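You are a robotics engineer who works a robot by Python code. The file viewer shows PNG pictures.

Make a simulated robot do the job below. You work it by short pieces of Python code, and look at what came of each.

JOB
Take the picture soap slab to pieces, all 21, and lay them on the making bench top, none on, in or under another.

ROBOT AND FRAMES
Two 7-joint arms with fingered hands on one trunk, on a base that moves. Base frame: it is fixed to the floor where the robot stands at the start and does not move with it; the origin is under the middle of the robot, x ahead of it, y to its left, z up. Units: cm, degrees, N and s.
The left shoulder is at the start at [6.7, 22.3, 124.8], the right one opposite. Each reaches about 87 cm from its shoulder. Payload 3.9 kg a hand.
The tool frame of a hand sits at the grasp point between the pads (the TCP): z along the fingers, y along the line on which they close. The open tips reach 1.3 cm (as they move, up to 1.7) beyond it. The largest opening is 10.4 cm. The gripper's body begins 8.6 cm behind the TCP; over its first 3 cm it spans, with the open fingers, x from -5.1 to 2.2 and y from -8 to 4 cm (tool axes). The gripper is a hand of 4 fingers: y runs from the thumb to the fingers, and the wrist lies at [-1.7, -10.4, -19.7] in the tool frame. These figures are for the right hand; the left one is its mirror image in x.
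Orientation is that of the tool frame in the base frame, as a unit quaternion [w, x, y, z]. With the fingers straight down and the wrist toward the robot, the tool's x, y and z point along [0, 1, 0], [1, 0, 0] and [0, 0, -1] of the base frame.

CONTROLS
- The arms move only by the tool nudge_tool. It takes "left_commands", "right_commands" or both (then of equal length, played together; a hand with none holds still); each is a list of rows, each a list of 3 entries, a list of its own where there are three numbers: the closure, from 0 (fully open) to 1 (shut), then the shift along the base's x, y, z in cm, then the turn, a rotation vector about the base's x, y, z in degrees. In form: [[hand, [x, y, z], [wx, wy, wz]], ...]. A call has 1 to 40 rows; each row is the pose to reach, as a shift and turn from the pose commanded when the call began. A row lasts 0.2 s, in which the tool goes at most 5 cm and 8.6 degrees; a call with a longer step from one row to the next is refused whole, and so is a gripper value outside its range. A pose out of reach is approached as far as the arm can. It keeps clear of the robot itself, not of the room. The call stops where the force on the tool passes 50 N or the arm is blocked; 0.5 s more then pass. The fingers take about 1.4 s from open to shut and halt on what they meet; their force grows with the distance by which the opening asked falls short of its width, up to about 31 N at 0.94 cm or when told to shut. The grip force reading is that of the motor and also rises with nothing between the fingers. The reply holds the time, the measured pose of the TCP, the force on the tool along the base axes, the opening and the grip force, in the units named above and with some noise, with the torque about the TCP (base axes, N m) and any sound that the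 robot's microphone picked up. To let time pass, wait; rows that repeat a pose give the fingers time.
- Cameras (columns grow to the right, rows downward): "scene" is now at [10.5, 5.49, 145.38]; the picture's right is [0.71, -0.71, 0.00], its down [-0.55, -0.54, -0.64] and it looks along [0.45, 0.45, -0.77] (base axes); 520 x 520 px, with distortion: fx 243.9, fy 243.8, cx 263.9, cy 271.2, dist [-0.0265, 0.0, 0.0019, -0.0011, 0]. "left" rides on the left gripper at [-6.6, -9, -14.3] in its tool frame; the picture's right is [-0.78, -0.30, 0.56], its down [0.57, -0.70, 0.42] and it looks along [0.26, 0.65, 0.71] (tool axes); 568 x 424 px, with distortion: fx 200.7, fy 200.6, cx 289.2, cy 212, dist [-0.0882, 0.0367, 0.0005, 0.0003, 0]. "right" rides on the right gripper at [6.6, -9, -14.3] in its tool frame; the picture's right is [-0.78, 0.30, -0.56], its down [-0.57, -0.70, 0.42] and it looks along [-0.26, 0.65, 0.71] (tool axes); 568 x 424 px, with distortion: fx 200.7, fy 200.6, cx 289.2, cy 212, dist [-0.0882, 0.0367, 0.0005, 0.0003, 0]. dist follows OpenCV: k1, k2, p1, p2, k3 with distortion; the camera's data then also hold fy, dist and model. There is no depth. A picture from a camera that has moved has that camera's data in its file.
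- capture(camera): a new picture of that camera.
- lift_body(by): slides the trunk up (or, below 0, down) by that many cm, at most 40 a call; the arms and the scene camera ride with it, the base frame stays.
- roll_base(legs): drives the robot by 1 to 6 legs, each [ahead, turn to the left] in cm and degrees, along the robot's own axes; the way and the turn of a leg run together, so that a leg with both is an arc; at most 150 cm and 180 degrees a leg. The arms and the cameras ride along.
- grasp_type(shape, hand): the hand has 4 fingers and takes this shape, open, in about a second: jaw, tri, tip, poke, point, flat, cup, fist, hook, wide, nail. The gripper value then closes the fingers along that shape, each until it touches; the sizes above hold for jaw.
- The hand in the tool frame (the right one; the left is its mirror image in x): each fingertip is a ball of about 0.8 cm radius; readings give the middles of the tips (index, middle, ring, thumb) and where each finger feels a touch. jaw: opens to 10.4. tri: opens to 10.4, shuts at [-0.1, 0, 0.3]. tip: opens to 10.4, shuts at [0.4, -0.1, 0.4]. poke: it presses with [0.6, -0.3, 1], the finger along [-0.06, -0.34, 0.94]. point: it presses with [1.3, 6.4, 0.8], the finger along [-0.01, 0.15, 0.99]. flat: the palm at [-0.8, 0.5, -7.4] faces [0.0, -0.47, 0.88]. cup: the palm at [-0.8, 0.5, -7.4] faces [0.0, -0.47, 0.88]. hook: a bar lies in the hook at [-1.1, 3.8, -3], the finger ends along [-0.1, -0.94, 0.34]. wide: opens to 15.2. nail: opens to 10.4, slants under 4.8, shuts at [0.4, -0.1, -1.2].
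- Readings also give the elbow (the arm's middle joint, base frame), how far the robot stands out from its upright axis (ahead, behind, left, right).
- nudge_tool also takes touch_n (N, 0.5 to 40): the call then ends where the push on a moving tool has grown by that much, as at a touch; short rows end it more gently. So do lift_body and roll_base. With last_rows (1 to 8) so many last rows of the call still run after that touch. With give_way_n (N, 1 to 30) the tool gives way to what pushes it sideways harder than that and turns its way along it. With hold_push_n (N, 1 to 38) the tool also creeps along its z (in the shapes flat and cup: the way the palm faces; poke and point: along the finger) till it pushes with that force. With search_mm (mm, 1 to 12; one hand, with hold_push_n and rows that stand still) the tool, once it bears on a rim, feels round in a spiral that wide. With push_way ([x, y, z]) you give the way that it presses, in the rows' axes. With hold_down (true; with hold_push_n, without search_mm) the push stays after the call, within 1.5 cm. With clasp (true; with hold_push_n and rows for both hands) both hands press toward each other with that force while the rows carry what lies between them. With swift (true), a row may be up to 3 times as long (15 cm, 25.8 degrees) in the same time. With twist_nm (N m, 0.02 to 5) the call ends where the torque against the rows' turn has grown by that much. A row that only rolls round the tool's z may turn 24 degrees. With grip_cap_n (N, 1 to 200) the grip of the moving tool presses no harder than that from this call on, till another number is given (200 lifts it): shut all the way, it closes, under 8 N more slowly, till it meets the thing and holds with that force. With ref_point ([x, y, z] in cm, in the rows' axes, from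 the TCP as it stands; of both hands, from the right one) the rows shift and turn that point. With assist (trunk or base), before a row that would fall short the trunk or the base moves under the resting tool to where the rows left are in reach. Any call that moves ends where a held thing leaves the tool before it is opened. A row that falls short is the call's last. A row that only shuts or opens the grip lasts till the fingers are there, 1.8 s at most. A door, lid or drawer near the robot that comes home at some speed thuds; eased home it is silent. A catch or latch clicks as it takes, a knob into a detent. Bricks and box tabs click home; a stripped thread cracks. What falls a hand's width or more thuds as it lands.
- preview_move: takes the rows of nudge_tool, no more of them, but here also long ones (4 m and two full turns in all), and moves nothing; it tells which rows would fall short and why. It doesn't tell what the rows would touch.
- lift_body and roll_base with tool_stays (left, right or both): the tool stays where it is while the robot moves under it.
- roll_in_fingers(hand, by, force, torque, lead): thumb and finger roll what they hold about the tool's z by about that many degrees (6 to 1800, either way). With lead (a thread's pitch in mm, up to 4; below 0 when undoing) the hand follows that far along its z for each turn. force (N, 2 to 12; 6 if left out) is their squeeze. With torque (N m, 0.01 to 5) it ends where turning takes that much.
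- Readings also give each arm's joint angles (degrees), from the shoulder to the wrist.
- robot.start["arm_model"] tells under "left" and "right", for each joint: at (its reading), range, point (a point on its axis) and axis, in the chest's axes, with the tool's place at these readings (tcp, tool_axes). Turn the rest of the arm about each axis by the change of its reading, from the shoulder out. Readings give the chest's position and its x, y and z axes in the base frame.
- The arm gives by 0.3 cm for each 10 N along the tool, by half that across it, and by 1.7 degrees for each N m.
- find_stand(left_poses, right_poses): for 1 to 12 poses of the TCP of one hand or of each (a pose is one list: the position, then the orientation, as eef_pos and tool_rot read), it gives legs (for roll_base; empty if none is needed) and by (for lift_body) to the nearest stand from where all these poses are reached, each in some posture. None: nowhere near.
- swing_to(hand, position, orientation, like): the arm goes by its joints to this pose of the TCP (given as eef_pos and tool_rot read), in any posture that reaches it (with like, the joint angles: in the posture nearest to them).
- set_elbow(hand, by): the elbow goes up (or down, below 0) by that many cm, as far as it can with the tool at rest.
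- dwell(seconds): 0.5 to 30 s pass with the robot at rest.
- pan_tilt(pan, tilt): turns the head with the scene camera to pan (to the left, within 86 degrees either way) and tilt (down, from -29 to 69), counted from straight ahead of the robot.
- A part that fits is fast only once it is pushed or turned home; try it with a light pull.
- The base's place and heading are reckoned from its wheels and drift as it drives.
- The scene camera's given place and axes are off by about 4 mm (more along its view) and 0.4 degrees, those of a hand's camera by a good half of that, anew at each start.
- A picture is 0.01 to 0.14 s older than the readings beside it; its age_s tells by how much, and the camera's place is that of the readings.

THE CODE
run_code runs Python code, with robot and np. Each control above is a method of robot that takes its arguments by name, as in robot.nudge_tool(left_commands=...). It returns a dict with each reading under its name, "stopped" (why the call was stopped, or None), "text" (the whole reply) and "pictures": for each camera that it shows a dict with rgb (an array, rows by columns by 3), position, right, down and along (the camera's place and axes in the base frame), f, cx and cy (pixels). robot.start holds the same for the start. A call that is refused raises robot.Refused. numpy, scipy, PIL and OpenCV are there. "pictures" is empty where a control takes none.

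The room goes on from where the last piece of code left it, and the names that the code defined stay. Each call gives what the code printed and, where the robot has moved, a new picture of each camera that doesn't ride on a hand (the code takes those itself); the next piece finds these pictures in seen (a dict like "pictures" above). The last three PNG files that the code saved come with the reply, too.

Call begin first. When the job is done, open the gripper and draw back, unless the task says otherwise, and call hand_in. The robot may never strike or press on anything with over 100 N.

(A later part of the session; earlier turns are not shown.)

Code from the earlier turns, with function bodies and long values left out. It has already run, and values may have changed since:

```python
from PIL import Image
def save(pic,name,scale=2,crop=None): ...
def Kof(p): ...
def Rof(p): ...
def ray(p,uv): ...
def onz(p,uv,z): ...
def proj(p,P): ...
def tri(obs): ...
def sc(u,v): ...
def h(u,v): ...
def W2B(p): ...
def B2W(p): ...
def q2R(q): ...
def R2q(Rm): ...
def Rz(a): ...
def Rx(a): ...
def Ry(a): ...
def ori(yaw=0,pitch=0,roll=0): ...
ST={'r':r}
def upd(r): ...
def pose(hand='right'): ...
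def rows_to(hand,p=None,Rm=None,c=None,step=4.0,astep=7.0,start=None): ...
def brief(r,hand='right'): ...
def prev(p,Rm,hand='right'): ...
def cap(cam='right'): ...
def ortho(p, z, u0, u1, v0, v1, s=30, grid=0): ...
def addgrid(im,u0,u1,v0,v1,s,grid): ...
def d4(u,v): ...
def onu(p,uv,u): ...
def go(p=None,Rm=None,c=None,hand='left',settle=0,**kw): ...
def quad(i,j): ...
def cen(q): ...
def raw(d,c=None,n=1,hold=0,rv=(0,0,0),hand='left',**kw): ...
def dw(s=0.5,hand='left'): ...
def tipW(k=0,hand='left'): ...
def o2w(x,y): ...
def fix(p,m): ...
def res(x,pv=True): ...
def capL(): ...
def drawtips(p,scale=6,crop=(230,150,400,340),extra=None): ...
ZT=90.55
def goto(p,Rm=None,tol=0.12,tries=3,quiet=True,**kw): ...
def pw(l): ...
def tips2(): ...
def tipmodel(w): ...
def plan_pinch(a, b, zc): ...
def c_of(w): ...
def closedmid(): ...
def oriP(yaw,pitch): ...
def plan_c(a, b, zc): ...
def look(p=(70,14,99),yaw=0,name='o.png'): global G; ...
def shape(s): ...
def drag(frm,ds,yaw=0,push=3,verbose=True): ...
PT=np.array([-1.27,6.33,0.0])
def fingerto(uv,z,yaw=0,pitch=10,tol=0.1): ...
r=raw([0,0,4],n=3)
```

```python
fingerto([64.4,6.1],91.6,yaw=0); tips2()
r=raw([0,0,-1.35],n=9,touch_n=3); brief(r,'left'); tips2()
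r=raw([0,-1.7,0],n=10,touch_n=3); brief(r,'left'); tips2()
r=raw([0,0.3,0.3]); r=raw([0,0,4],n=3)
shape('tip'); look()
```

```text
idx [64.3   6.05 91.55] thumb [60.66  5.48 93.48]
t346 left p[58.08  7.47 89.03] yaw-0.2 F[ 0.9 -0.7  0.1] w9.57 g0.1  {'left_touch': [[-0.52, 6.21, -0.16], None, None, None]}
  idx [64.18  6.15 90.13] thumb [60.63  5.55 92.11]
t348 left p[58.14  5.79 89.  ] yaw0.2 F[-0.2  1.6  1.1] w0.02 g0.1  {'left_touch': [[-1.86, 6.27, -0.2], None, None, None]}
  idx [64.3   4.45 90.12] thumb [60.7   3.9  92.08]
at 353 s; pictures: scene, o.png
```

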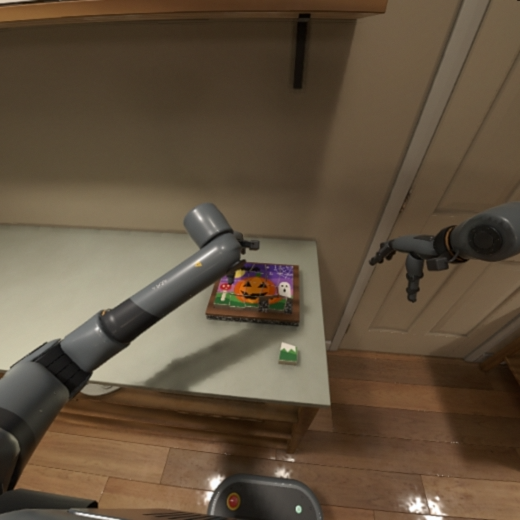

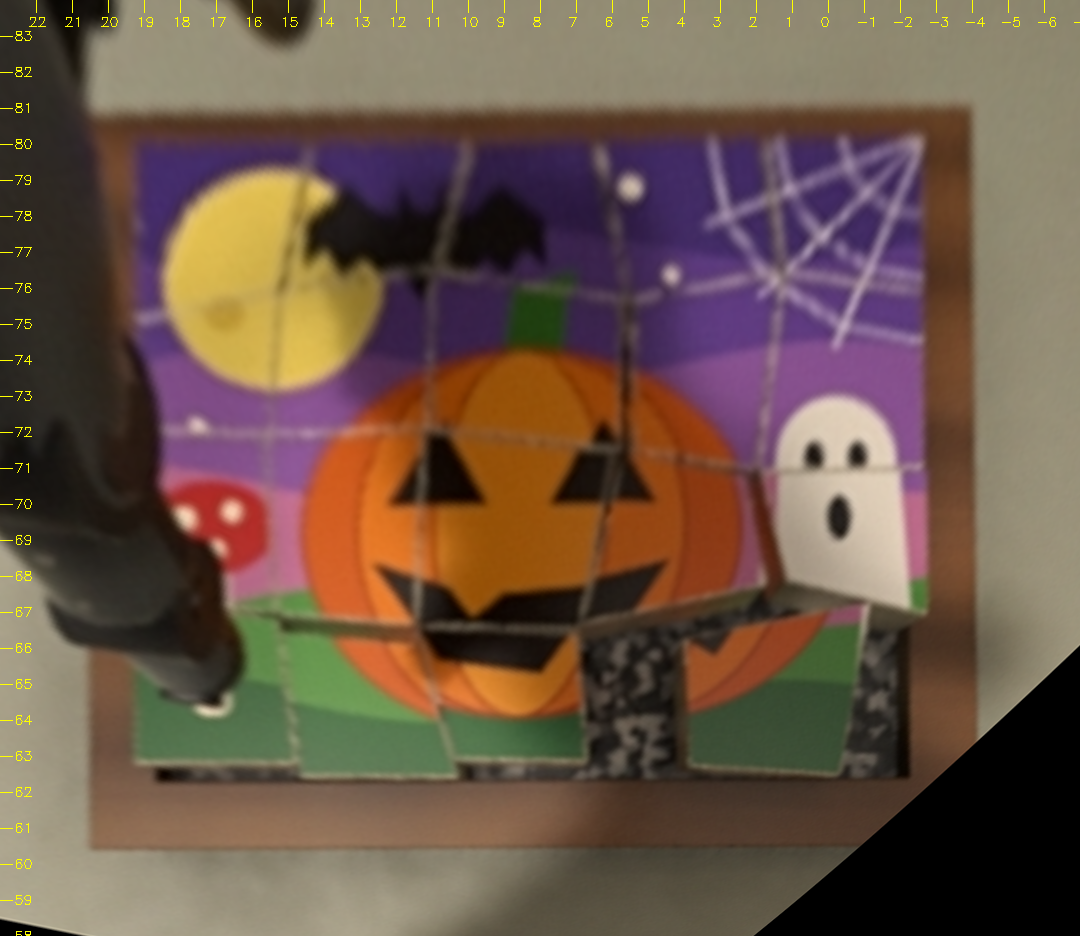

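```python
def lw(*l): return np.array([(84-y/36,23-x/36) for x,y in l])
HELD={}
def pick(a,b,zc=90.2,extra=1.3,shift=0.0):
    shape('tip')
    P,Rm,w,yaw=plan_pinch(a,b,zc); HELD.update(w=w,yaw=yaw,Rm=Rm)
    P=P+Rm@np.array([0,shift,0])
    c=c_of(w+extra)
    go(P+[0,0,5],Rm,c=c,quiet=True,settle=1,grip_cap_n=8)
    if abs(ST['r']['left_grip_width']-(w+extra))>0.4: raw([0,0,0],hold=2)
    goto(P+[0,0,1.5],Rm,tol=0.12)
    e=P-pose('left')[0]
    r=raw(e,n=8,touch_n=3.5,hold=1)
    e=P-pose('left')[0]
    if not r['stopped'] and abs(e[2])>0.12:
        r=raw(e*0.8,n=2,touch_n=3.5,hold=1); e=P-pose('left')[0]
    print(f'pick w={w:.2f} yaw={yaw:.0f} err={np.round(e,2)}'); brief(r,'left')
    if e[2]<-0.3: print('NOT DOWN'); return False
    r=raw([0,0,0],c=1.0,hold=2,grip_cap_n=8); brief(r,'left'); w1=r['left_grip_width']
    HELD['z0']=pose('left')[0][2]
    if abs(w1-w)>0.7: print('WIDTH OFF'); return False
    r=raw([0,0,1.2],n=4); w2=r['left_grip_width']
    if r['stopped'] or abs(w2-w1)>0.3: brief(r,'left'); print('SLIP'); return False
    r=raw([0,0,2.6],n=4); brief(r,'left'); w3=r['left_grip_width']; HELD['w']=w3
    HELD['img']=drawtips(capL(),scale=3)
    if r['stopped'] or abs(w3-w1)>0.3: print('SLIP'); return False
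    return True
PLACED=[(51.7,-2.2)]
def place(uv,yaw=None):
    p,R0_=pose('left'); yaw=HELD['yaw'] if yaw is None else yaw
    Rm=Rz(yaw-HELD['yaw'])@HELD['Rm']; off=Rm@np.array([-0.47,0,0])
    P=np.array([uv[0]-off[0],uv[1]-off[1],p[2]+0.5])
    r=go(P,Rm,step=2.5,astep=6,quiet=True,settle=1)
    e=P-pose('left')[0]
    if r['stopped'] or np.linalg.norm(e)>1.0 or abs(r['left_grip_width']-HELD['w'])>0.3: brief(r,'left'); print('CARRY PROBLEM',e); return False
    zt=HELD['z0']-2.25
    r=raw([e[0],e[1],zt+0.9-pose('left')[0][2]],n=5)
    for i in range(3):
        r=raw([0,0,zt-0.7-pose('left')[0][2]],n=12,touch_n=2.2)
        z=pose('left')[0][2]
        if z<zt+0.3: break
    print(f'place dz={z-zt:.2f}',end=' '); brief(r,'left')
    if z>zt+0.3: print('HIGH'); return False
    r=raw([0,0,0],c=c_of(HELD['w']+1.5),hold=1)
    r=raw([0,0,3],n=3); r=raw([0,0,6],n=2); PLACED.append(tuple(uv)); return True
ok=pick((64.75,3.89),(64.4,-0.65),zc=90.15)
if ok: Image.fromarray(HELD['img']).save('l.png')
```

```text
pick w=4.55 yaw=-85 err=[-0.12 -0.08  0.08]
t362 left p[65.18  1.62 90.42] yaw-84.7 F[-0.7 -0.6  0.4] w5.91 g0.0  
t364 left p[65.19  1.6  90.47] yaw-84.7 F[ 0.1  0.7 -0.2] w4.09 g8.4  {'left_touch': [[-0.78, 2.11, 0.42], None, None, [0.02, -2.46, 0.33]]}
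t367 left p[65.15  1.43 94.22] yaw-84.6 F[ 0.5  0.4 -0.5] w4.09 g7.9  {'left_touch': [[-0.74, 2.05, 0.35], None, None, [0.02, -2.51, 0.33]]}
at 367 s; pictures: scene, l.png
```

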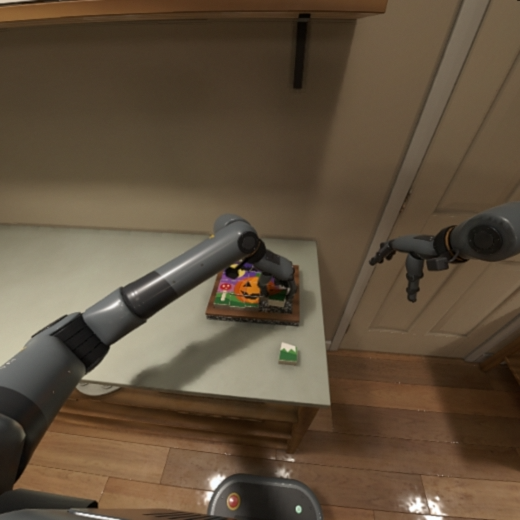

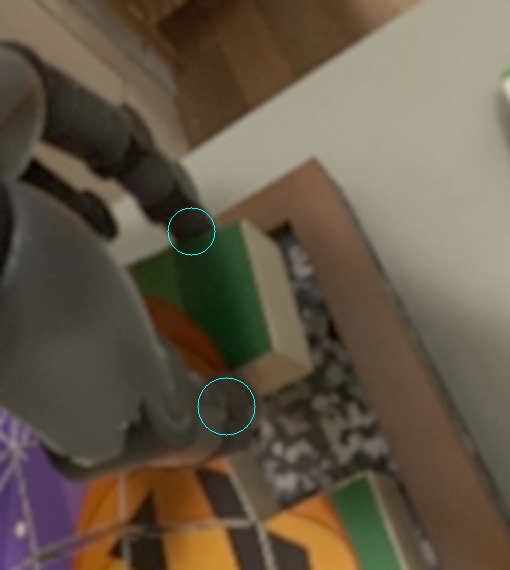

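```python
print(place((51.5,7.5),yaw=-65))
def nailto(uv,yaw,pitch=-15,w=6,k=0):
    shape('tip'); Rm=oriP(yaw,pitch); tm=tipmodel(w)[0 if k==0 else 1]
    P=np.r_[uv,ZT+0.95+0.7]-Rm@tm
    go(P+[0,0,3],Rm,c=c_of(w),quiet=True,settle=2)
    P=np.r_[uv,ZT+0.95+0.7]-Rm@np.array(ST['r']['left_fingertips'][k]); goto(P,Rm,tol=0.15)
    r=raw([0,0,-1.3],n=9,touch_n=2.2); return r
def touchW(k=0):
    t=ST['r'].get('left_touch'); p,Rm=pose('left')
    return None if not t or t[k] is None else np.round(p+Rm@np.array(t[k]),2)
r=nailto((71.9,4.0),-8); brief(r,'left'); tips2(); print(touchW())
r=raw([0,0,0],hold=3,hold_push_n=3,push_way=[0,0,-1]); brief(r,'left'); tips2(); print(touchW())
Image.fromarray(drawtips(capL(),scale=5)).save('l.png')
```

```text
place dz=0.07 t372 left p[51.84  7.8  88.29] yaw-64.9 F[ 0.2 -1.2  1.6] w4.15 g7.8 STOP:stopped in row 9 (left hand): the force on the tool changed by as much as was asked; the commanded pose now lies on the row's line, as far along as the tool got {'left_touch': [[-0.86, 2.13, 0.36], None, None, [-0.01, -2.53, 0.28]]}
True
t383 left p[68.59  5.45 92.82] yaw-8.0 F[-0.1  0.   0.3] w6.03 g0.0 STOP:stopped in row 7 (left hand): the force on the tool changed by as much as was asked; the commanded pose now lies on the row's line, as far along as the tool got {'left_touch': [[-1.07, 4.01, 1.31], None, None, None]}
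  idx [71.91  3.98 91.55] thumb [64.83  6.03 93.54]
[71.94  3.9  90.52]
t384 left p[68.59  5.48 92.8 ] yaw-8.1 F[-1.8  0.3  2.8] w6.02 g0.1  {'left_touch': [[-1.13, 3.89, 1.31], None, None, None]}
  idx [71.91  4.01 91.54] thumb [64.83  6.07 93.51]
[71.83  3.88 90.54]
at 384 s; pictures: scene, l.png
```

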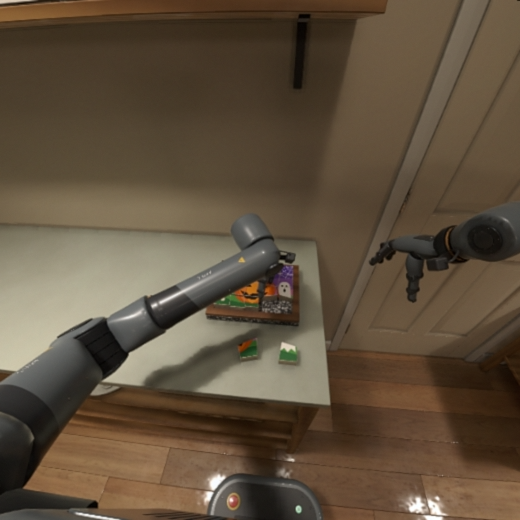

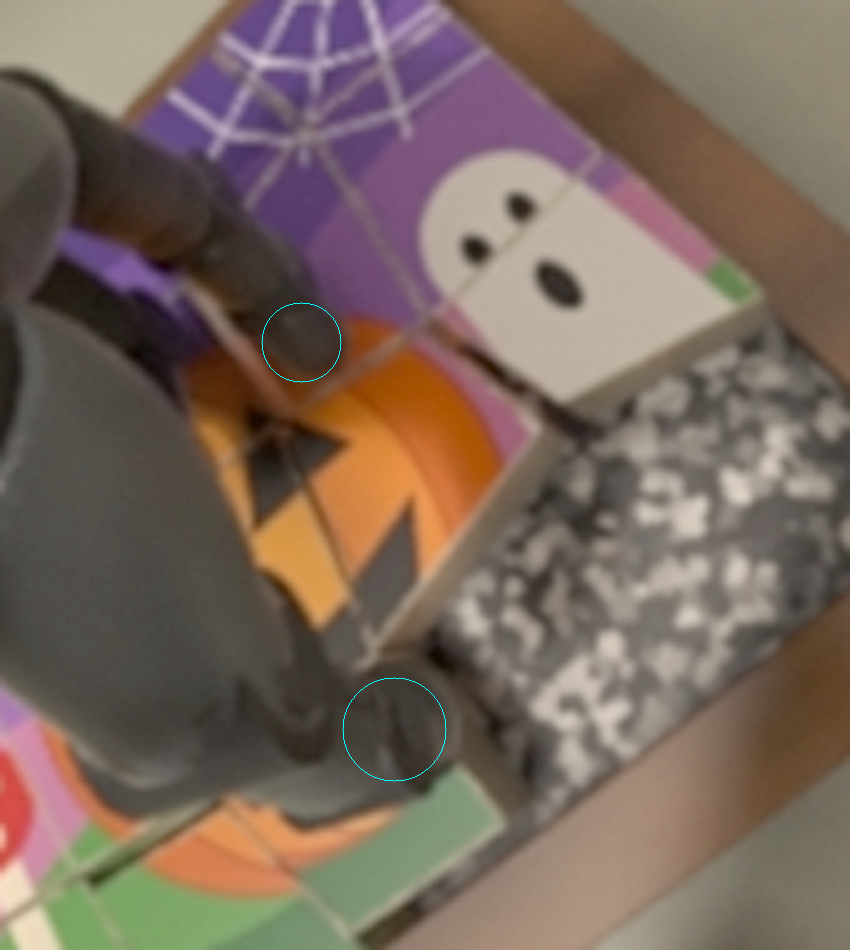

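```python
r=raw([-1.5,-0.15,0],n=8,hold_push_n=3,push_way=[0,0,-1]); brief(r,'left'); tips2(); print(touchW())
Image.fromarray(drawtips(capL(),scale=5)).save('l.png')
```

```text
t386 left p[67.26  5.47 92.82] yaw-7.9 F[0.1 0.9 2.3] w6.1 g0.1  {'left_touch': [[-1.07, 3.93, 1.21], None, None, None]}
  idx [70.59  4.01 91.55] thumb [63.5   6.04 93.53]
[70.57  3.93 90.64]
at 386 s; pictures: scene, l.png
```

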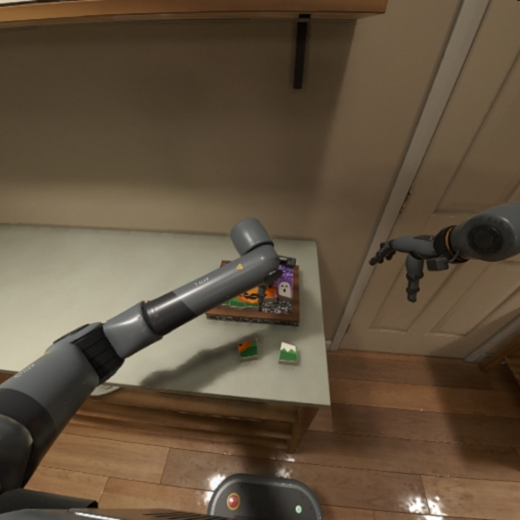

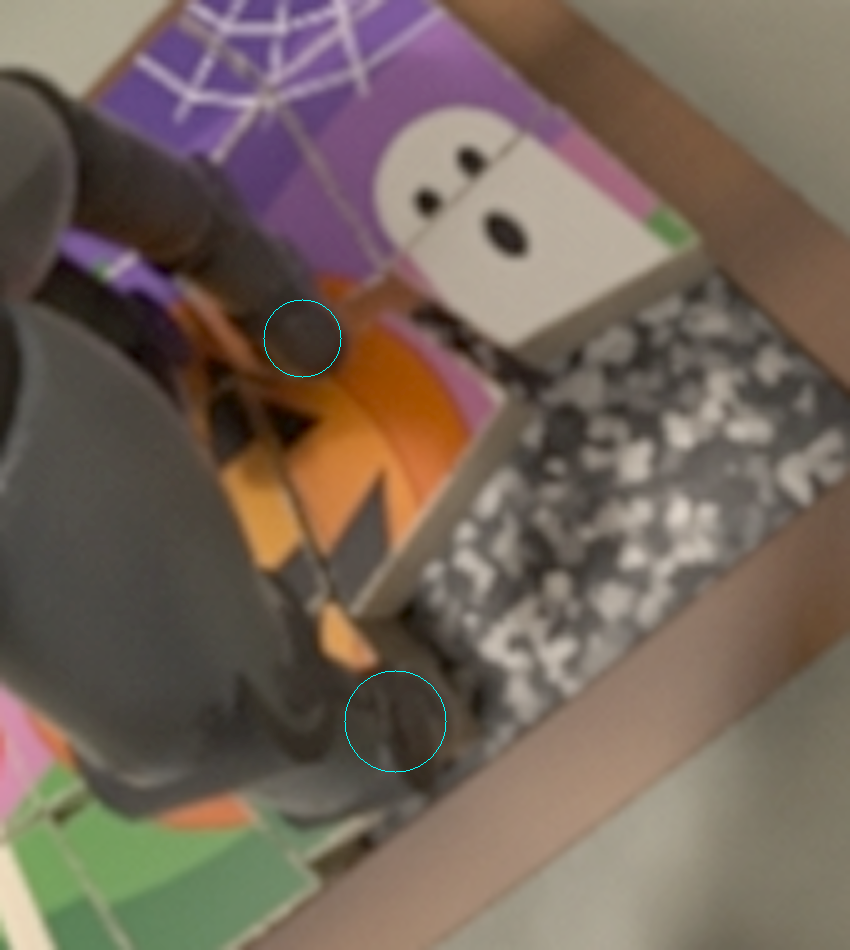

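```python
r=raw([0.3,0,0.1],hold=1); 
r=raw([0,0,-0.5],n=4,touch_n=3); brief(r,'left'); tips2(); print(touchW())
r=raw([-2.2,-0.3,-0.2],n=10,touch_n=4); brief(r,'left'); tips2(); print(touchW())
r=raw([0.3,0,0.3]); r=raw([0,0,4],n=3)
look()
```

```text
t388 left p[67.49  5.41 92.67] yaw-8.0 F[1.4 0.6 0.8] w6.17 g0.0 STOP:stopped in row 4 (left hand): the force on the tool changed by as much as was asked; the commanded pose now lies on the row's line, as far along as the tool got {'left_touch': [[-1.02, 3.57, 1.1], None, None, None]}
  idx [70.76  3.97 91.33] thumb [63.73  5.99 93.39]
[70.48  3.96 90.69]
t390 left p[65.29  5.03 92.57] yaw-7.9 F[ 1.3 -0.4  2.4] w6.15 g0.0  {'left_touch': [[-1.01, 3.68, 1.13], None, None, None]}
  idx [68.58  3.59 91.23] thumb [61.53  5.6  93.28]
[68.39  3.58 90.53]
at 393 s; pictures: scene, o.png
```

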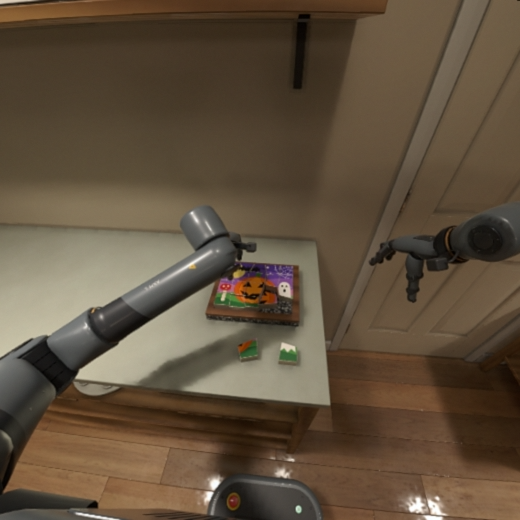

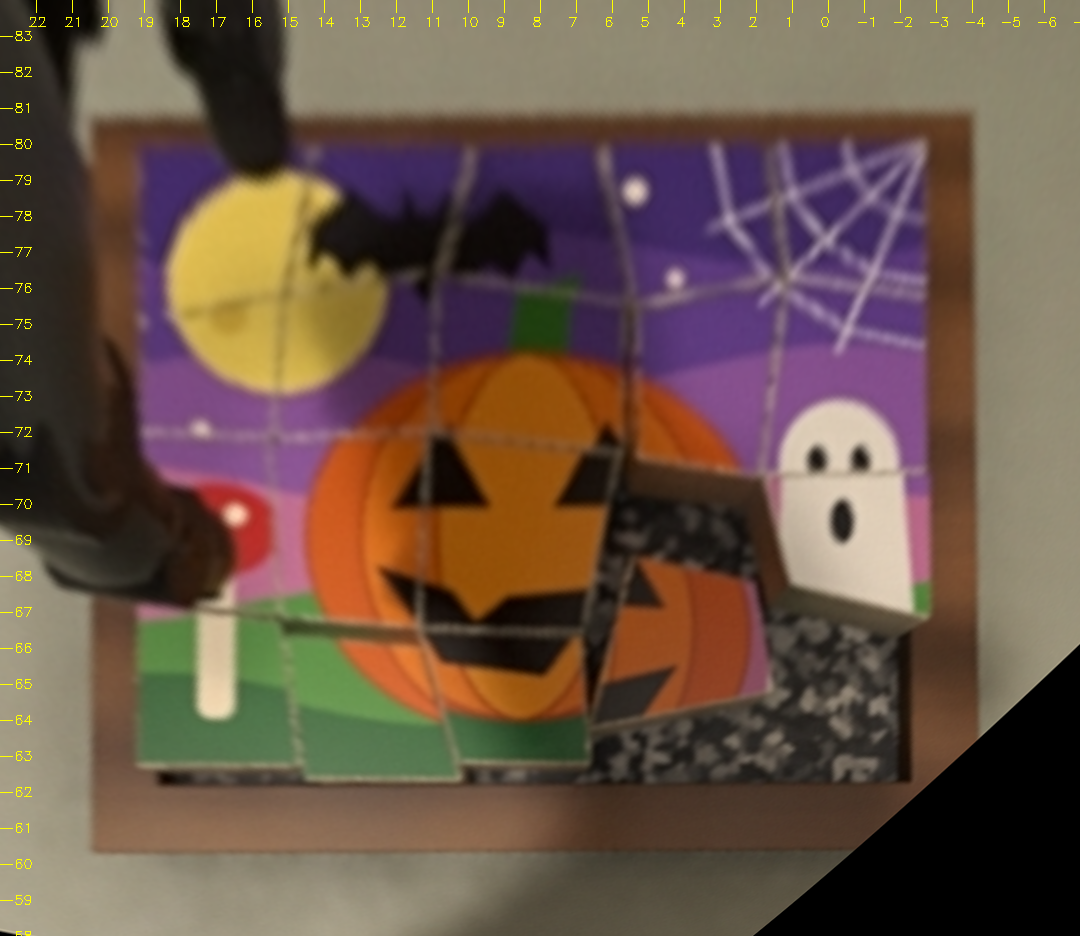

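```python
SLOTS=[(76,55),(76,46),(76,37),(76,28),(67,55),(67,46),(67,37),(67,28),(58,64),(58,55),(58,46),(58,37),(58,28),(49,55),(49,46),(49,37),(49,28),(51.5,18)]
for s in SLOTS:
    out=[]
    for y in (0,-30,-60):
        t=robot.preview_move(left_commands=rows_to('left',[s[0],s[1],88.3],ori(y)))['text']
        out.append('ok' if t.startswith('every') else 'NO')
    print(s,out)
ok=pick((64.26,3.9),(68.25,3.85),zc=90.28)
if ok: Image.fromarray(HELD['img']).save('l.png')
```

```text
(76, 55) ['ok', 'NO', 'NO']
(76, 46) ['ok', 'ok', 'NO']
(76, 37) ['ok', 'ok', 'ok']
(76, 28) ['ok', 'ok', 'ok']
(67, 55) ['ok', 'ok', 'NO']
(67, 46) ['ok', 'ok', 'ok']
(67, 37) ['ok', 'ok', 'ok']
(67, 28) ['ok', 'ok', 'ok']
(58, 64) ['ok', 'ok', 'NO']
(58, 55) ['ok', 'ok', 'ok']
(58, 46) ['ok', 'ok', 'ok']
(58, 37) ['ok', 'ok', 'ok']
(58, 28) ['ok', 'ok', 'ok']
(49, 55) ['ok', 'ok', 'ok']
(49, 46) ['ok', 'ok', 'ok']
(49, 37) ['ok', 'ok', 'ok']
(49, 28) ['ok', 'ok', 'ok']
(51.5, 18) ['ok', 'ok', 'ok']
pick w=3.99 yaw=10 err=[0.01 0.29 0.02]
t398 left p[66.29  4.07 90.61] yaw9.6 F[-0.4  0.4  0.2] w5.33 g0.1  
t401 left p[66.32  4.07 90.58] yaw9.7 F[ 0.  -1.7 -0.4] w3.4 g7.7  {'left_touch': [[-0.63, 1.75, 0.37], None, None, [-0.02, -2.12, 0.29]]}
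t403 left p[66.32  4.14 94.33] yaw9.7 F[-0.1 -0.3 -1.1] w3.35 g7.7  {'left_touch': [[-0.78, 1.7, 0.43], None, None, [0.13, -1.94, 0.32]]}
at 403 s; pictures: scene, l.png
```

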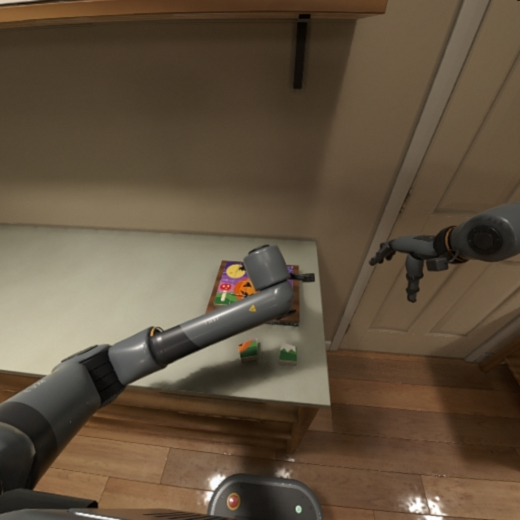

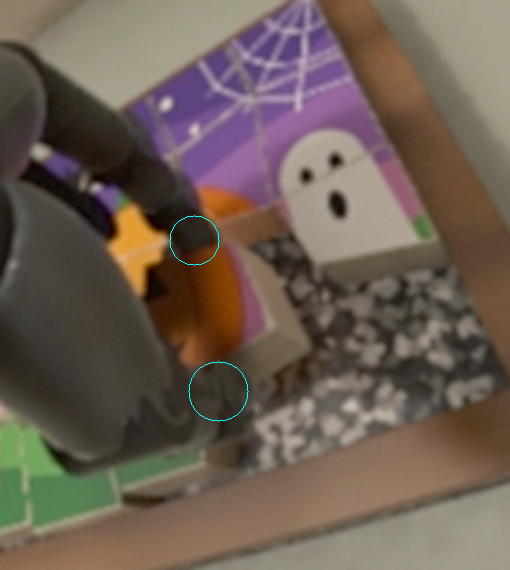

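```python
ok=place((75.5,54.5),yaw=0)
if ok:
    go([72,25,98],ori(-40),quiet=True)
    ok=pick((68.95,1.37),(69.4,-2.83),zc=90.25)
    if ok: Image.fromarray(HELD['img']).save('l.png')
```

```text
place dz=0.02 t412 left p[75.43 55.16 88.35] yaw0.1 F[0.2 0.6 0.4] w3.27 g8.6 STOP:stopped in row 9 (left hand): the force on the tool changed by as much as was asked; the commanded pose now lies on the row's line, as far along as the tool got {'left_touch': [[-0.6, 1.69, 0.39], None, None, [-0.03, -2.05, 0.29]]}
pick w=4.22 yaw=-74 err=[ 0.13 -0.08  0.03]
t425 left p[69.53 -0.65 90.57] yaw-74.1 F[-0.1  0.2  1.7] w5.45 g0.1  {'left_touch': [[-1.51, 3.69, 1.33], None, None, None]}
t427 left p[69.5  -0.64 90.6 ] yaw-74.0 F[ 0.3 -0.1  1.5] w3.61 g8.4  {'left_touch': [[-0.86, 2.13, 0.71], None, None, [-0.09, -2.25, 0.28]]}
t430 left p[69.36 -0.84 94.24] yaw-74.1 F[-0.6 -0.7 -0.1] w3.66 g3.1  {'left_touch': [[-0.64, 1.83, 0.35], None, None, [0.1, -2.18, 0.3]]}
at 430 s; pictures: scene, l.png
```

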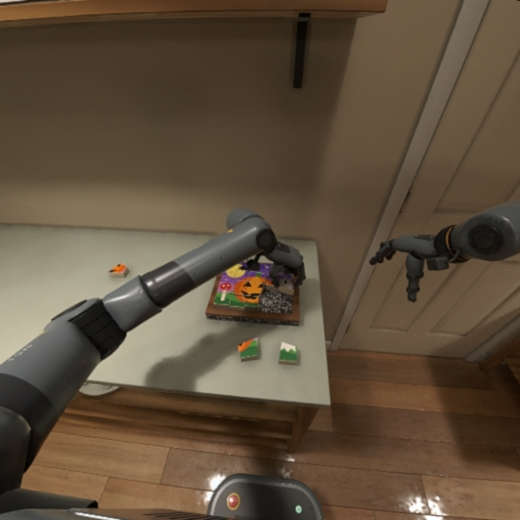

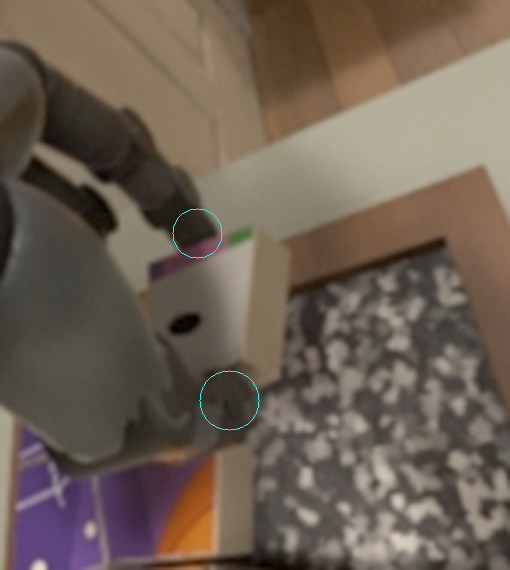

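```python
r=dw(1.0); r=dw(1.0)
if abs(r['left_grip_width']-HELD['w'])<0.15:
    ok=place((51.5,17.5),yaw=-60)
    go([66,14,98],ori(-20),quiet=True); raw([0,0,0],c=0.0,hold=1); look()
```

```text
t430 left p[69.48 -0.79 94.33] yaw-74.1 F[ 0.6  0.4 -0.6] w3.75 g3.4  {'left_touch': [[-0.68, 1.86, 0.39], None, None, [0.05, -2.19, 0.33]]}
t432 left p[69.48 -0.79 94.33] yaw-74.1 F[ 0.6  0.2 -0.8] w3.75 g3.9  {'left_touch': [[-0.77, 1.92, 0.39], None, None, [-0.01, -2.18, 0.33]]}
place dz=-0.09 t438 left p[52.1  17.76 88.26] yaw-59.8 F[ 0.5 -0.2  1.6] w3.66 g4.8 STOP:stopped in row 10 (left hand): the force on the tool changed by as much as was asked; the commanded pose now lies on the row's line, as far along as the tool got {'left_touch': [[-0.65, 1.85, 0.39], None, None, [0.01, -2.25, 0.34]]}
at 446 s; pictures: scene, o.png
```

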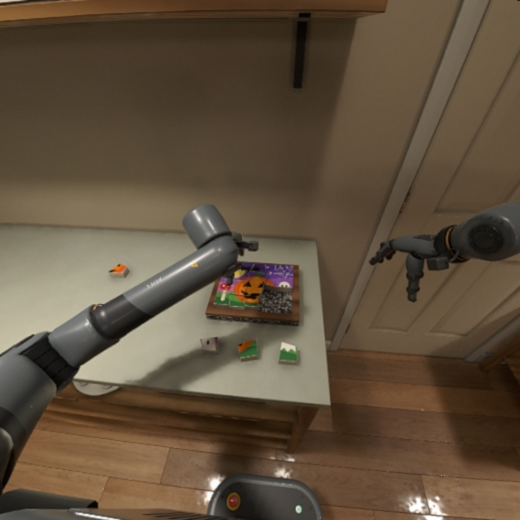

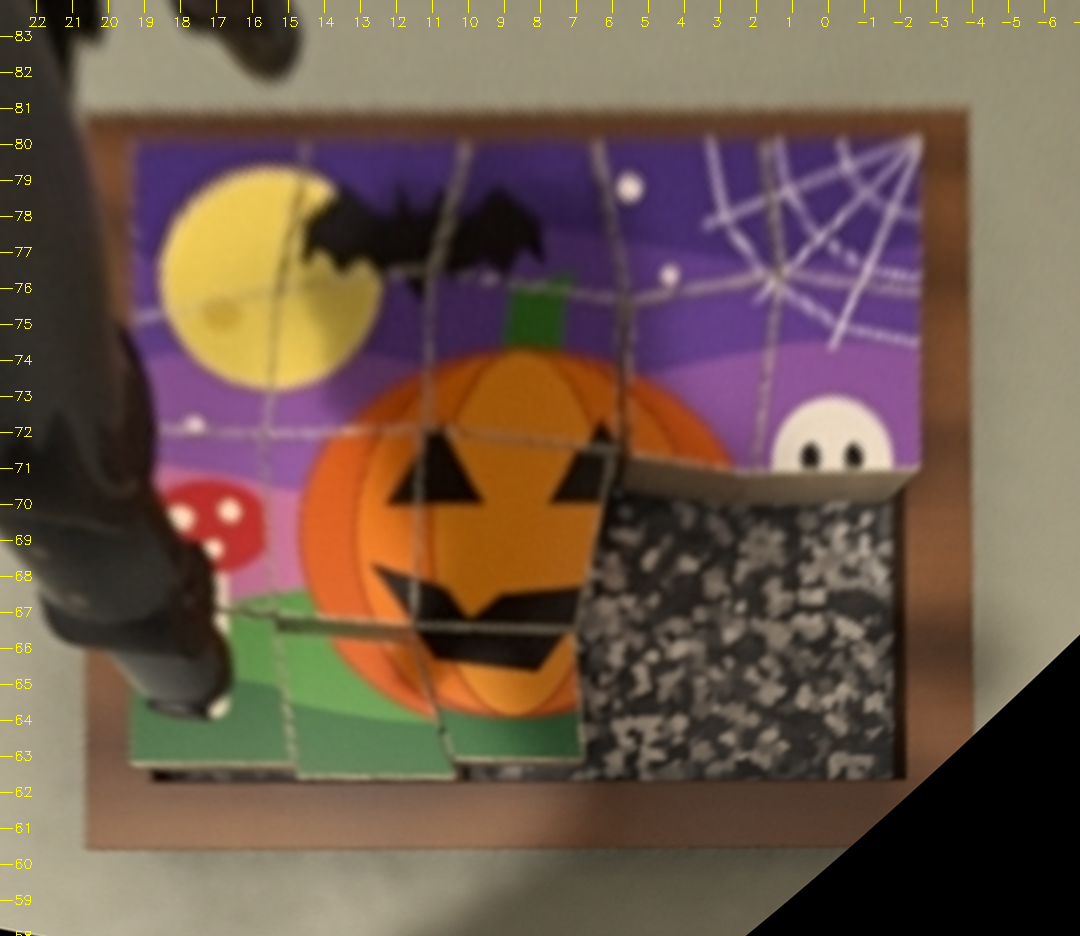

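```python
def pull(seam,az,dist,bias=0.0):
    # seam: point on the seam; az: azimuth of the seam's normal pointing away from the tile; tile moves toward -az (turned by bias)
    n=np.array([np.cos(np.radians(az)),np.sin(np.radians(az))])
    d=-np.array([np.cos(np.radians(az+bias)),np.sin(np.radians(az+bias))])
    r=nailto(np.array(seam)+0.6*n,az); print('nail',np.round(tipW(0),2),touchW())
    r=raw([0,0,0],hold=2,hold_push_n=3,push_way=[0,0,-1])
    r=raw(np.r_[1.5*d,0],n=8,hold_push_n=3,push_way=[0,0,-1]); print(' ->',np.round(tipW(0),2),touchW())
    raw(np.r_[-0.3*d,0.1],hold=1)
    r=raw([0,0,-0.5],n=4,touch_n=3); print(' ->',np.round(tipW(0),2),touchW())
    r=raw(np.r_[(dist-0.5)*d,-0.3],n=int(dist*4),touch_n=4.5); print(' ->',np.round(tipW(0),2),touchW()); brief(r,'left')
    raw(np.r_[-0.3*d,0.3]); raw([0,0,4],n=3)
pull((76.08,-0.6),-5,4.5,bias=5)
look()
```

```text
nail [76.74 -0.71 91.37] [76.89 -0.69 90.46]
 -> [75.26 -0.75 91.38] [75.31 -0.79 90.55]
 -> [75.46 -0.79 91.32] [75.33 -0.71 90.64]
 -> [72.21 -0.79 91.38] [72.35 -0.78 90.67]
t461 left p[69.04  0.5  92.71] yaw-4.8 F[0.9 0.1 2.6] w6.26 g0.0 STOP:stopped in row 18 (left hand): the force on the tool changed by as much as was asked; the commanded pose now lies on the row's line, as far along as the tool got {'left_touch': [[-0.99, 3.81, 1.11], None, None, None]}
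at 464 s; pictures: scene, o.png
```

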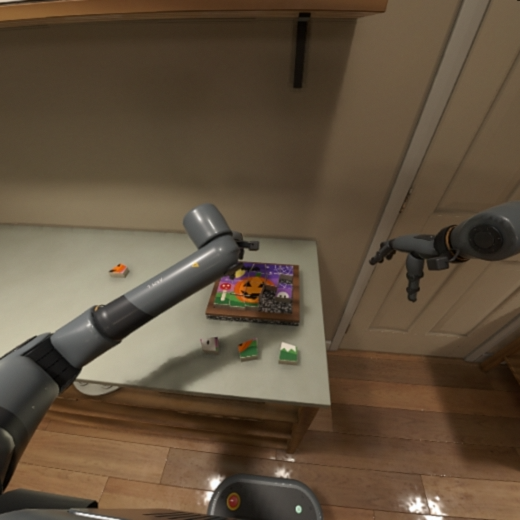

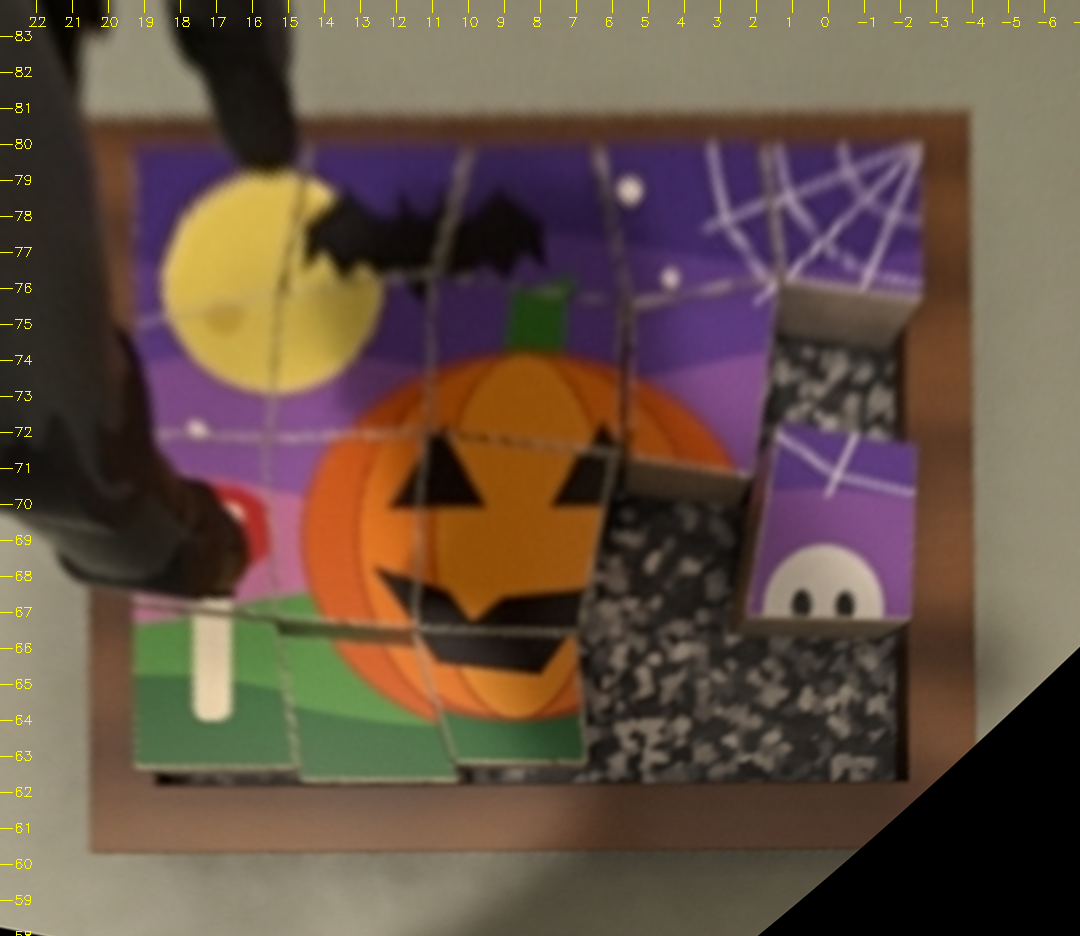

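```python
def pinch_of(q,axis):
    # q: FL,FR,BR,BL ; axis 'u': thumb front, index back ; 'v': thumb left, index right
    q=np.array(q,float); c=cen(q)
    fa,fb=((q[0],q[1]),(q[3],q[2])) if axis=='u' else ((q[0],q[3]),(q[1],q[2]))
    ta=(fa[1]-fa[0])/np.linalg.norm(fa[1]-fa[0]); tb=(fb[1]-fb[0])/np.linalg.norm(fb[1]-fb[0])
    t=(ta+tb)/np.linalg.norm(ta+tb); n=np.array([-t[1],t[0]])
    def hit(f):
        s=np.linalg.solve(np.c_[n,-(f[1]-f[0])],f[0]-c); return c+n*s[0]
    print('wedge',round(np.degrees(np.arccos(ta@tb)),1),end=' ')
    return hit(fa),hit(fb)
IMGS=[]
def move(q,axis,slot,zc=90.28,pyaw=None,**kw):
    a,b=pinch_of(q,axis); print(np.round(a,2),np.round(b,2))
    p=pose('left')[0]
    if p[2]<96: raw([0,0,97-p[2]],n=3)
    if not pick(a,b,zc=zc,**kw): return False
    IMGS.append(HELD['img'])
    if pyaw is None: pyaw=float(np.clip(HELD['yaw'],-50,0))
    return place(slot,yaw=pyaw)
def showheld():
    if IMGS: Image.fromarray(np.hstack(IMGS[-3:])).save('h.png')
    IMGS.clear()
ok=move(lw((748,617),(910,620),(917,445),(774,427)),'u',(76,45.5),zc=90.0)
if ok: ok=move([(76.2,1.35),(75.85,-2.65),(80.1,-2.65),(80.1,1.6)],'u',(76,37))
showheld()
if ok: look()
```

```text
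wedge 6.1 [66.82 -0.04] [71.9  -0.41]
pick w=5.09 yaw=5 err=[-0.21  0.11  0.06]
t470 left p[69.66  0.15 90.29] yaw5.3 F[ 0.8  0.1 -0.4] w6.66 g0.0  
t472 left p[69.66  0.15 90.26] yaw5.3 F[-0.3  0.  -0.3] w4.54 g8.0  {'left_touch': [[-0.78, 2.16, 0.29], None, None, [0.02, -2.98, 0.28]]}
t475 left p[69.53  0.18 94.08] yaw5.3 F[ 0.5 -0.9  0.6] w4.62 g7.9  {'left_touch': [[-0.74, 2.28, 0.37], None, None, [-0.1, -2.99, 0.31]]}
place dz=0.03 t483 left p[76.23 45.83 88.04] yaw0.3 F[-0.2  0.7  0.2] w4.6 g7.8 STOP:stopped in row 10 (left hand): the force on the tool changed by as much as was asked; the commanded pose now lies on the row's line, as far along as the tool got {'left_touch': [[-0.86, 2.24, 0.36], None, None, [-0.16, -2.99, 0.34]]}
wedge 5.0 [76.04 -0.53] [80.1  -0.71]
pick w=4.07 yaw=8 err=[-0.05 -0.03 -0.01]
t493 left p[78.18 -0.11 90.64] yaw7.6 F[-0.4 -0.3 -0.5] w5.41 g0.0  
t495 left p[78.16 -0.12 90.62] yaw7.6 F[-0.6  0.2  0.1] w3.46 g8.0  {'left_touch': [[-0.81, 1.82, 0.4], None, None, [-0.17, -2.07, 0.29]]}
t497 left p[78.09 -0.06 94.51] yaw7.6 F[-0.1  0.  -0.4] w3.4 g7.7  {'left_touch': [[-0.88, 1.86, 0.39], None, None, [-0.05, -2.23, 0.33]]}
place dz=0.12 t505 left p[75.79 37.54 88.49] yaw-0.1 F[-0.1  0.7  0.3] w3.39 g8.0 STOP:stopped in row 9 (left hand): the force on the tool changed by as much as was asked; the commanded pose now lies on the row's line, as far along as the tool got {'left_touch': [[-0.79, 1.8, 0.39], None, None, [-0.18, -2.21, 0.24]]}
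at 510 s; pictures: scene, h.png, o.png
```

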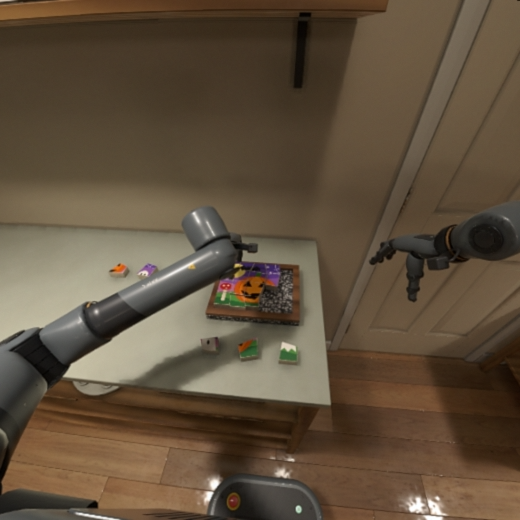

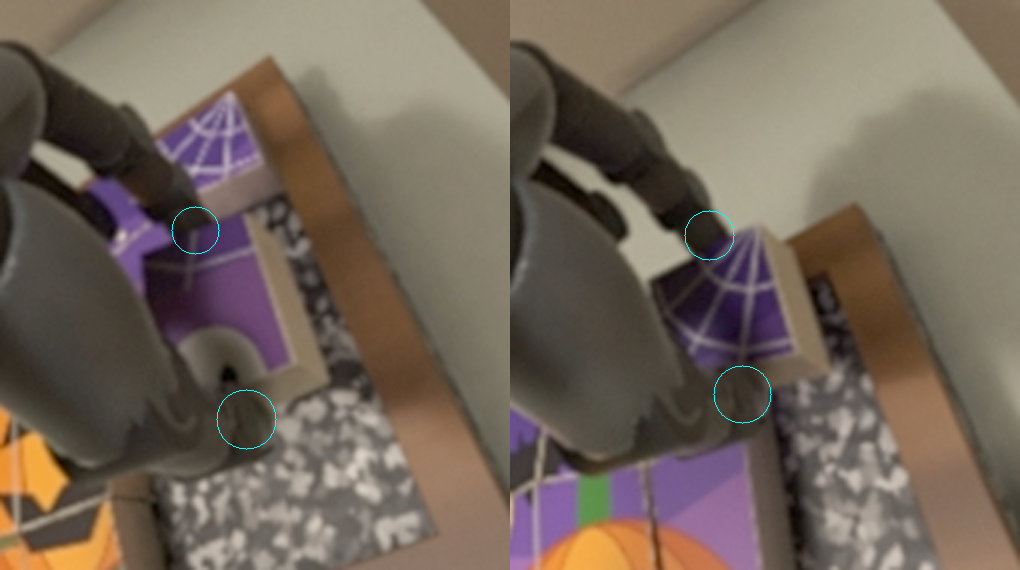

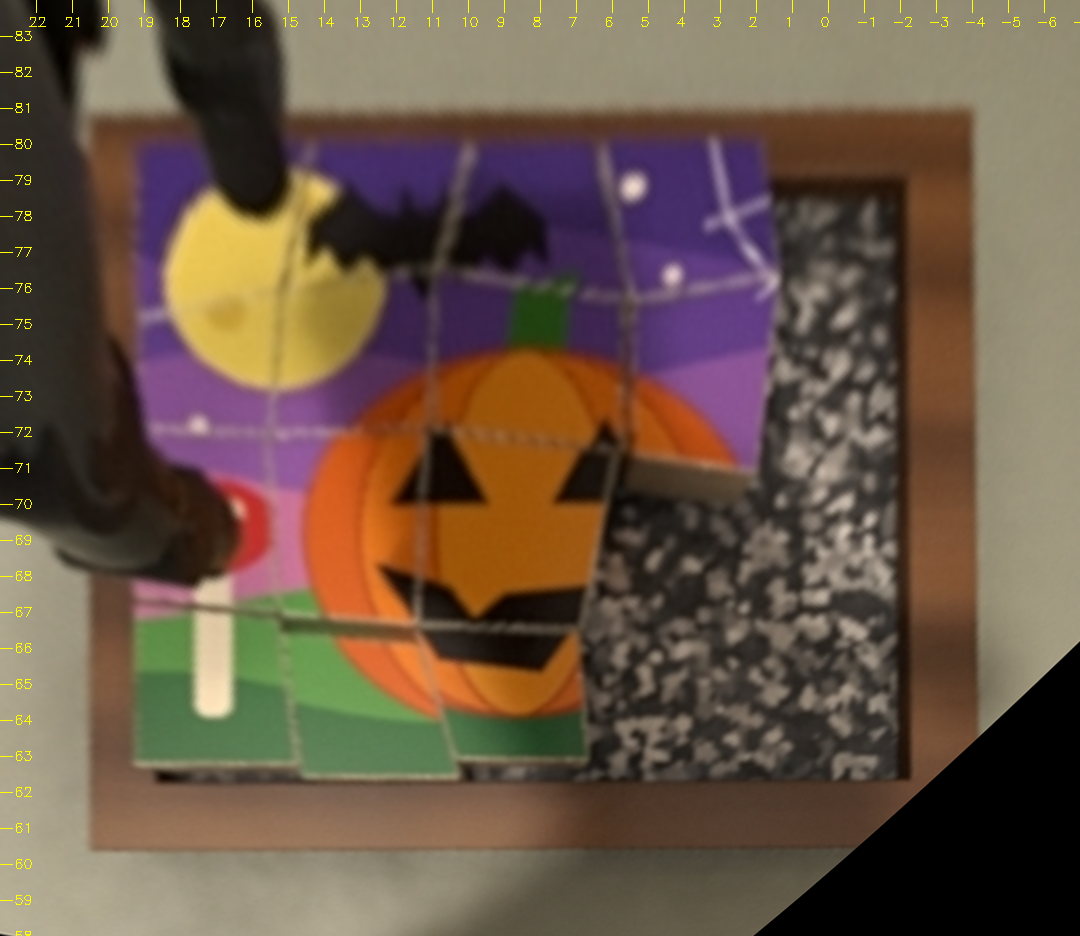

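```python
def pull(seam,az,dist,bias=0.0,k=0):
    n=np.array([np.cos(np.radians(az)),np.sin(np.radians(az))])
    d=-np.array([np.cos(np.radians(az+bias)),np.sin(np.radians(az+bias))])
    p=pose('left')[0]
    if p[2]<95.5: raw([0,0,96-p[2]],n=3)
    if k==0: r=nailto(np.array(seam)+0.6*n,az)
    else: r=nailto(np.array(seam)+0.45*n,az-180,pitch=20,w=4.5,k=3)
    print('nail',np.round(tipW(k),2),touchW(k))
    r=raw([0,0,0],hold=2,hold_push_n=3,push_way=[0,0,-1])
    r=raw(np.r_[1.5*d,0],n=8,hold_push_n=3,push_way=[0,0,-1]); print(' ->',np.round(tipW(k),2),touchW(k))
    raw(np.r_[-0.3*d,0.1],hold=1)
    r=raw([0,0,-0.5],n=4,touch_n=3); print(' ->',np.round(tipW(k),2),touchW(k))
    r=raw(np.r_[(dist-0.5)*d,-0.15],n=int(dist*4),touch_n=5); print(' ->',np.round(tipW(k),2),touchW(k)); brief(r,'left')
    raw(np.r_[-0.3*d,0.3]); raw([0,0,4],n=3)
pull((75.95,3.4),8,3.6,bias=8)
pull((64.7,10.9),107,4.0,bias=-20,k=3)
look()
```

```text
nail [76.53  3.73 91.54] [76.63  3.57 90.51]
 -> [75.31  3.3  91.35] [75.36  3.29 90.61]
 -> [75.55  3.44 91.27] None
 -> [72.49  2.61 91.26] [72.43  2.65 90.51]
t522 left p[68.9   3.15 92.71] yaw8.4 F[1.6 0.4 3.5] w6.24 g0.1  {'left_touch': [[-1.01, 3.87, 1.26], None, None, None]}
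nail [64.54 11.09 91.7 ] [64.09 11.13 90.56]
 -> [64.3   9.86 91.42] [64.23  9.79 90.53]
 -> [64.38 10.08 91.36] [64.42  9.78 90.65]
 -> [64.07  6.61 91.15] [64.23  6.32 90.58]
t539 left p[64.98  3.83 92.57] yaw-72.8 F[0.7 0.3 1. ] w4.65 g0.1  {'left_touch': [None, None, None, [0.02, -3.12, 0.99]]}
at 543 s; pictures: scene, o.png
```

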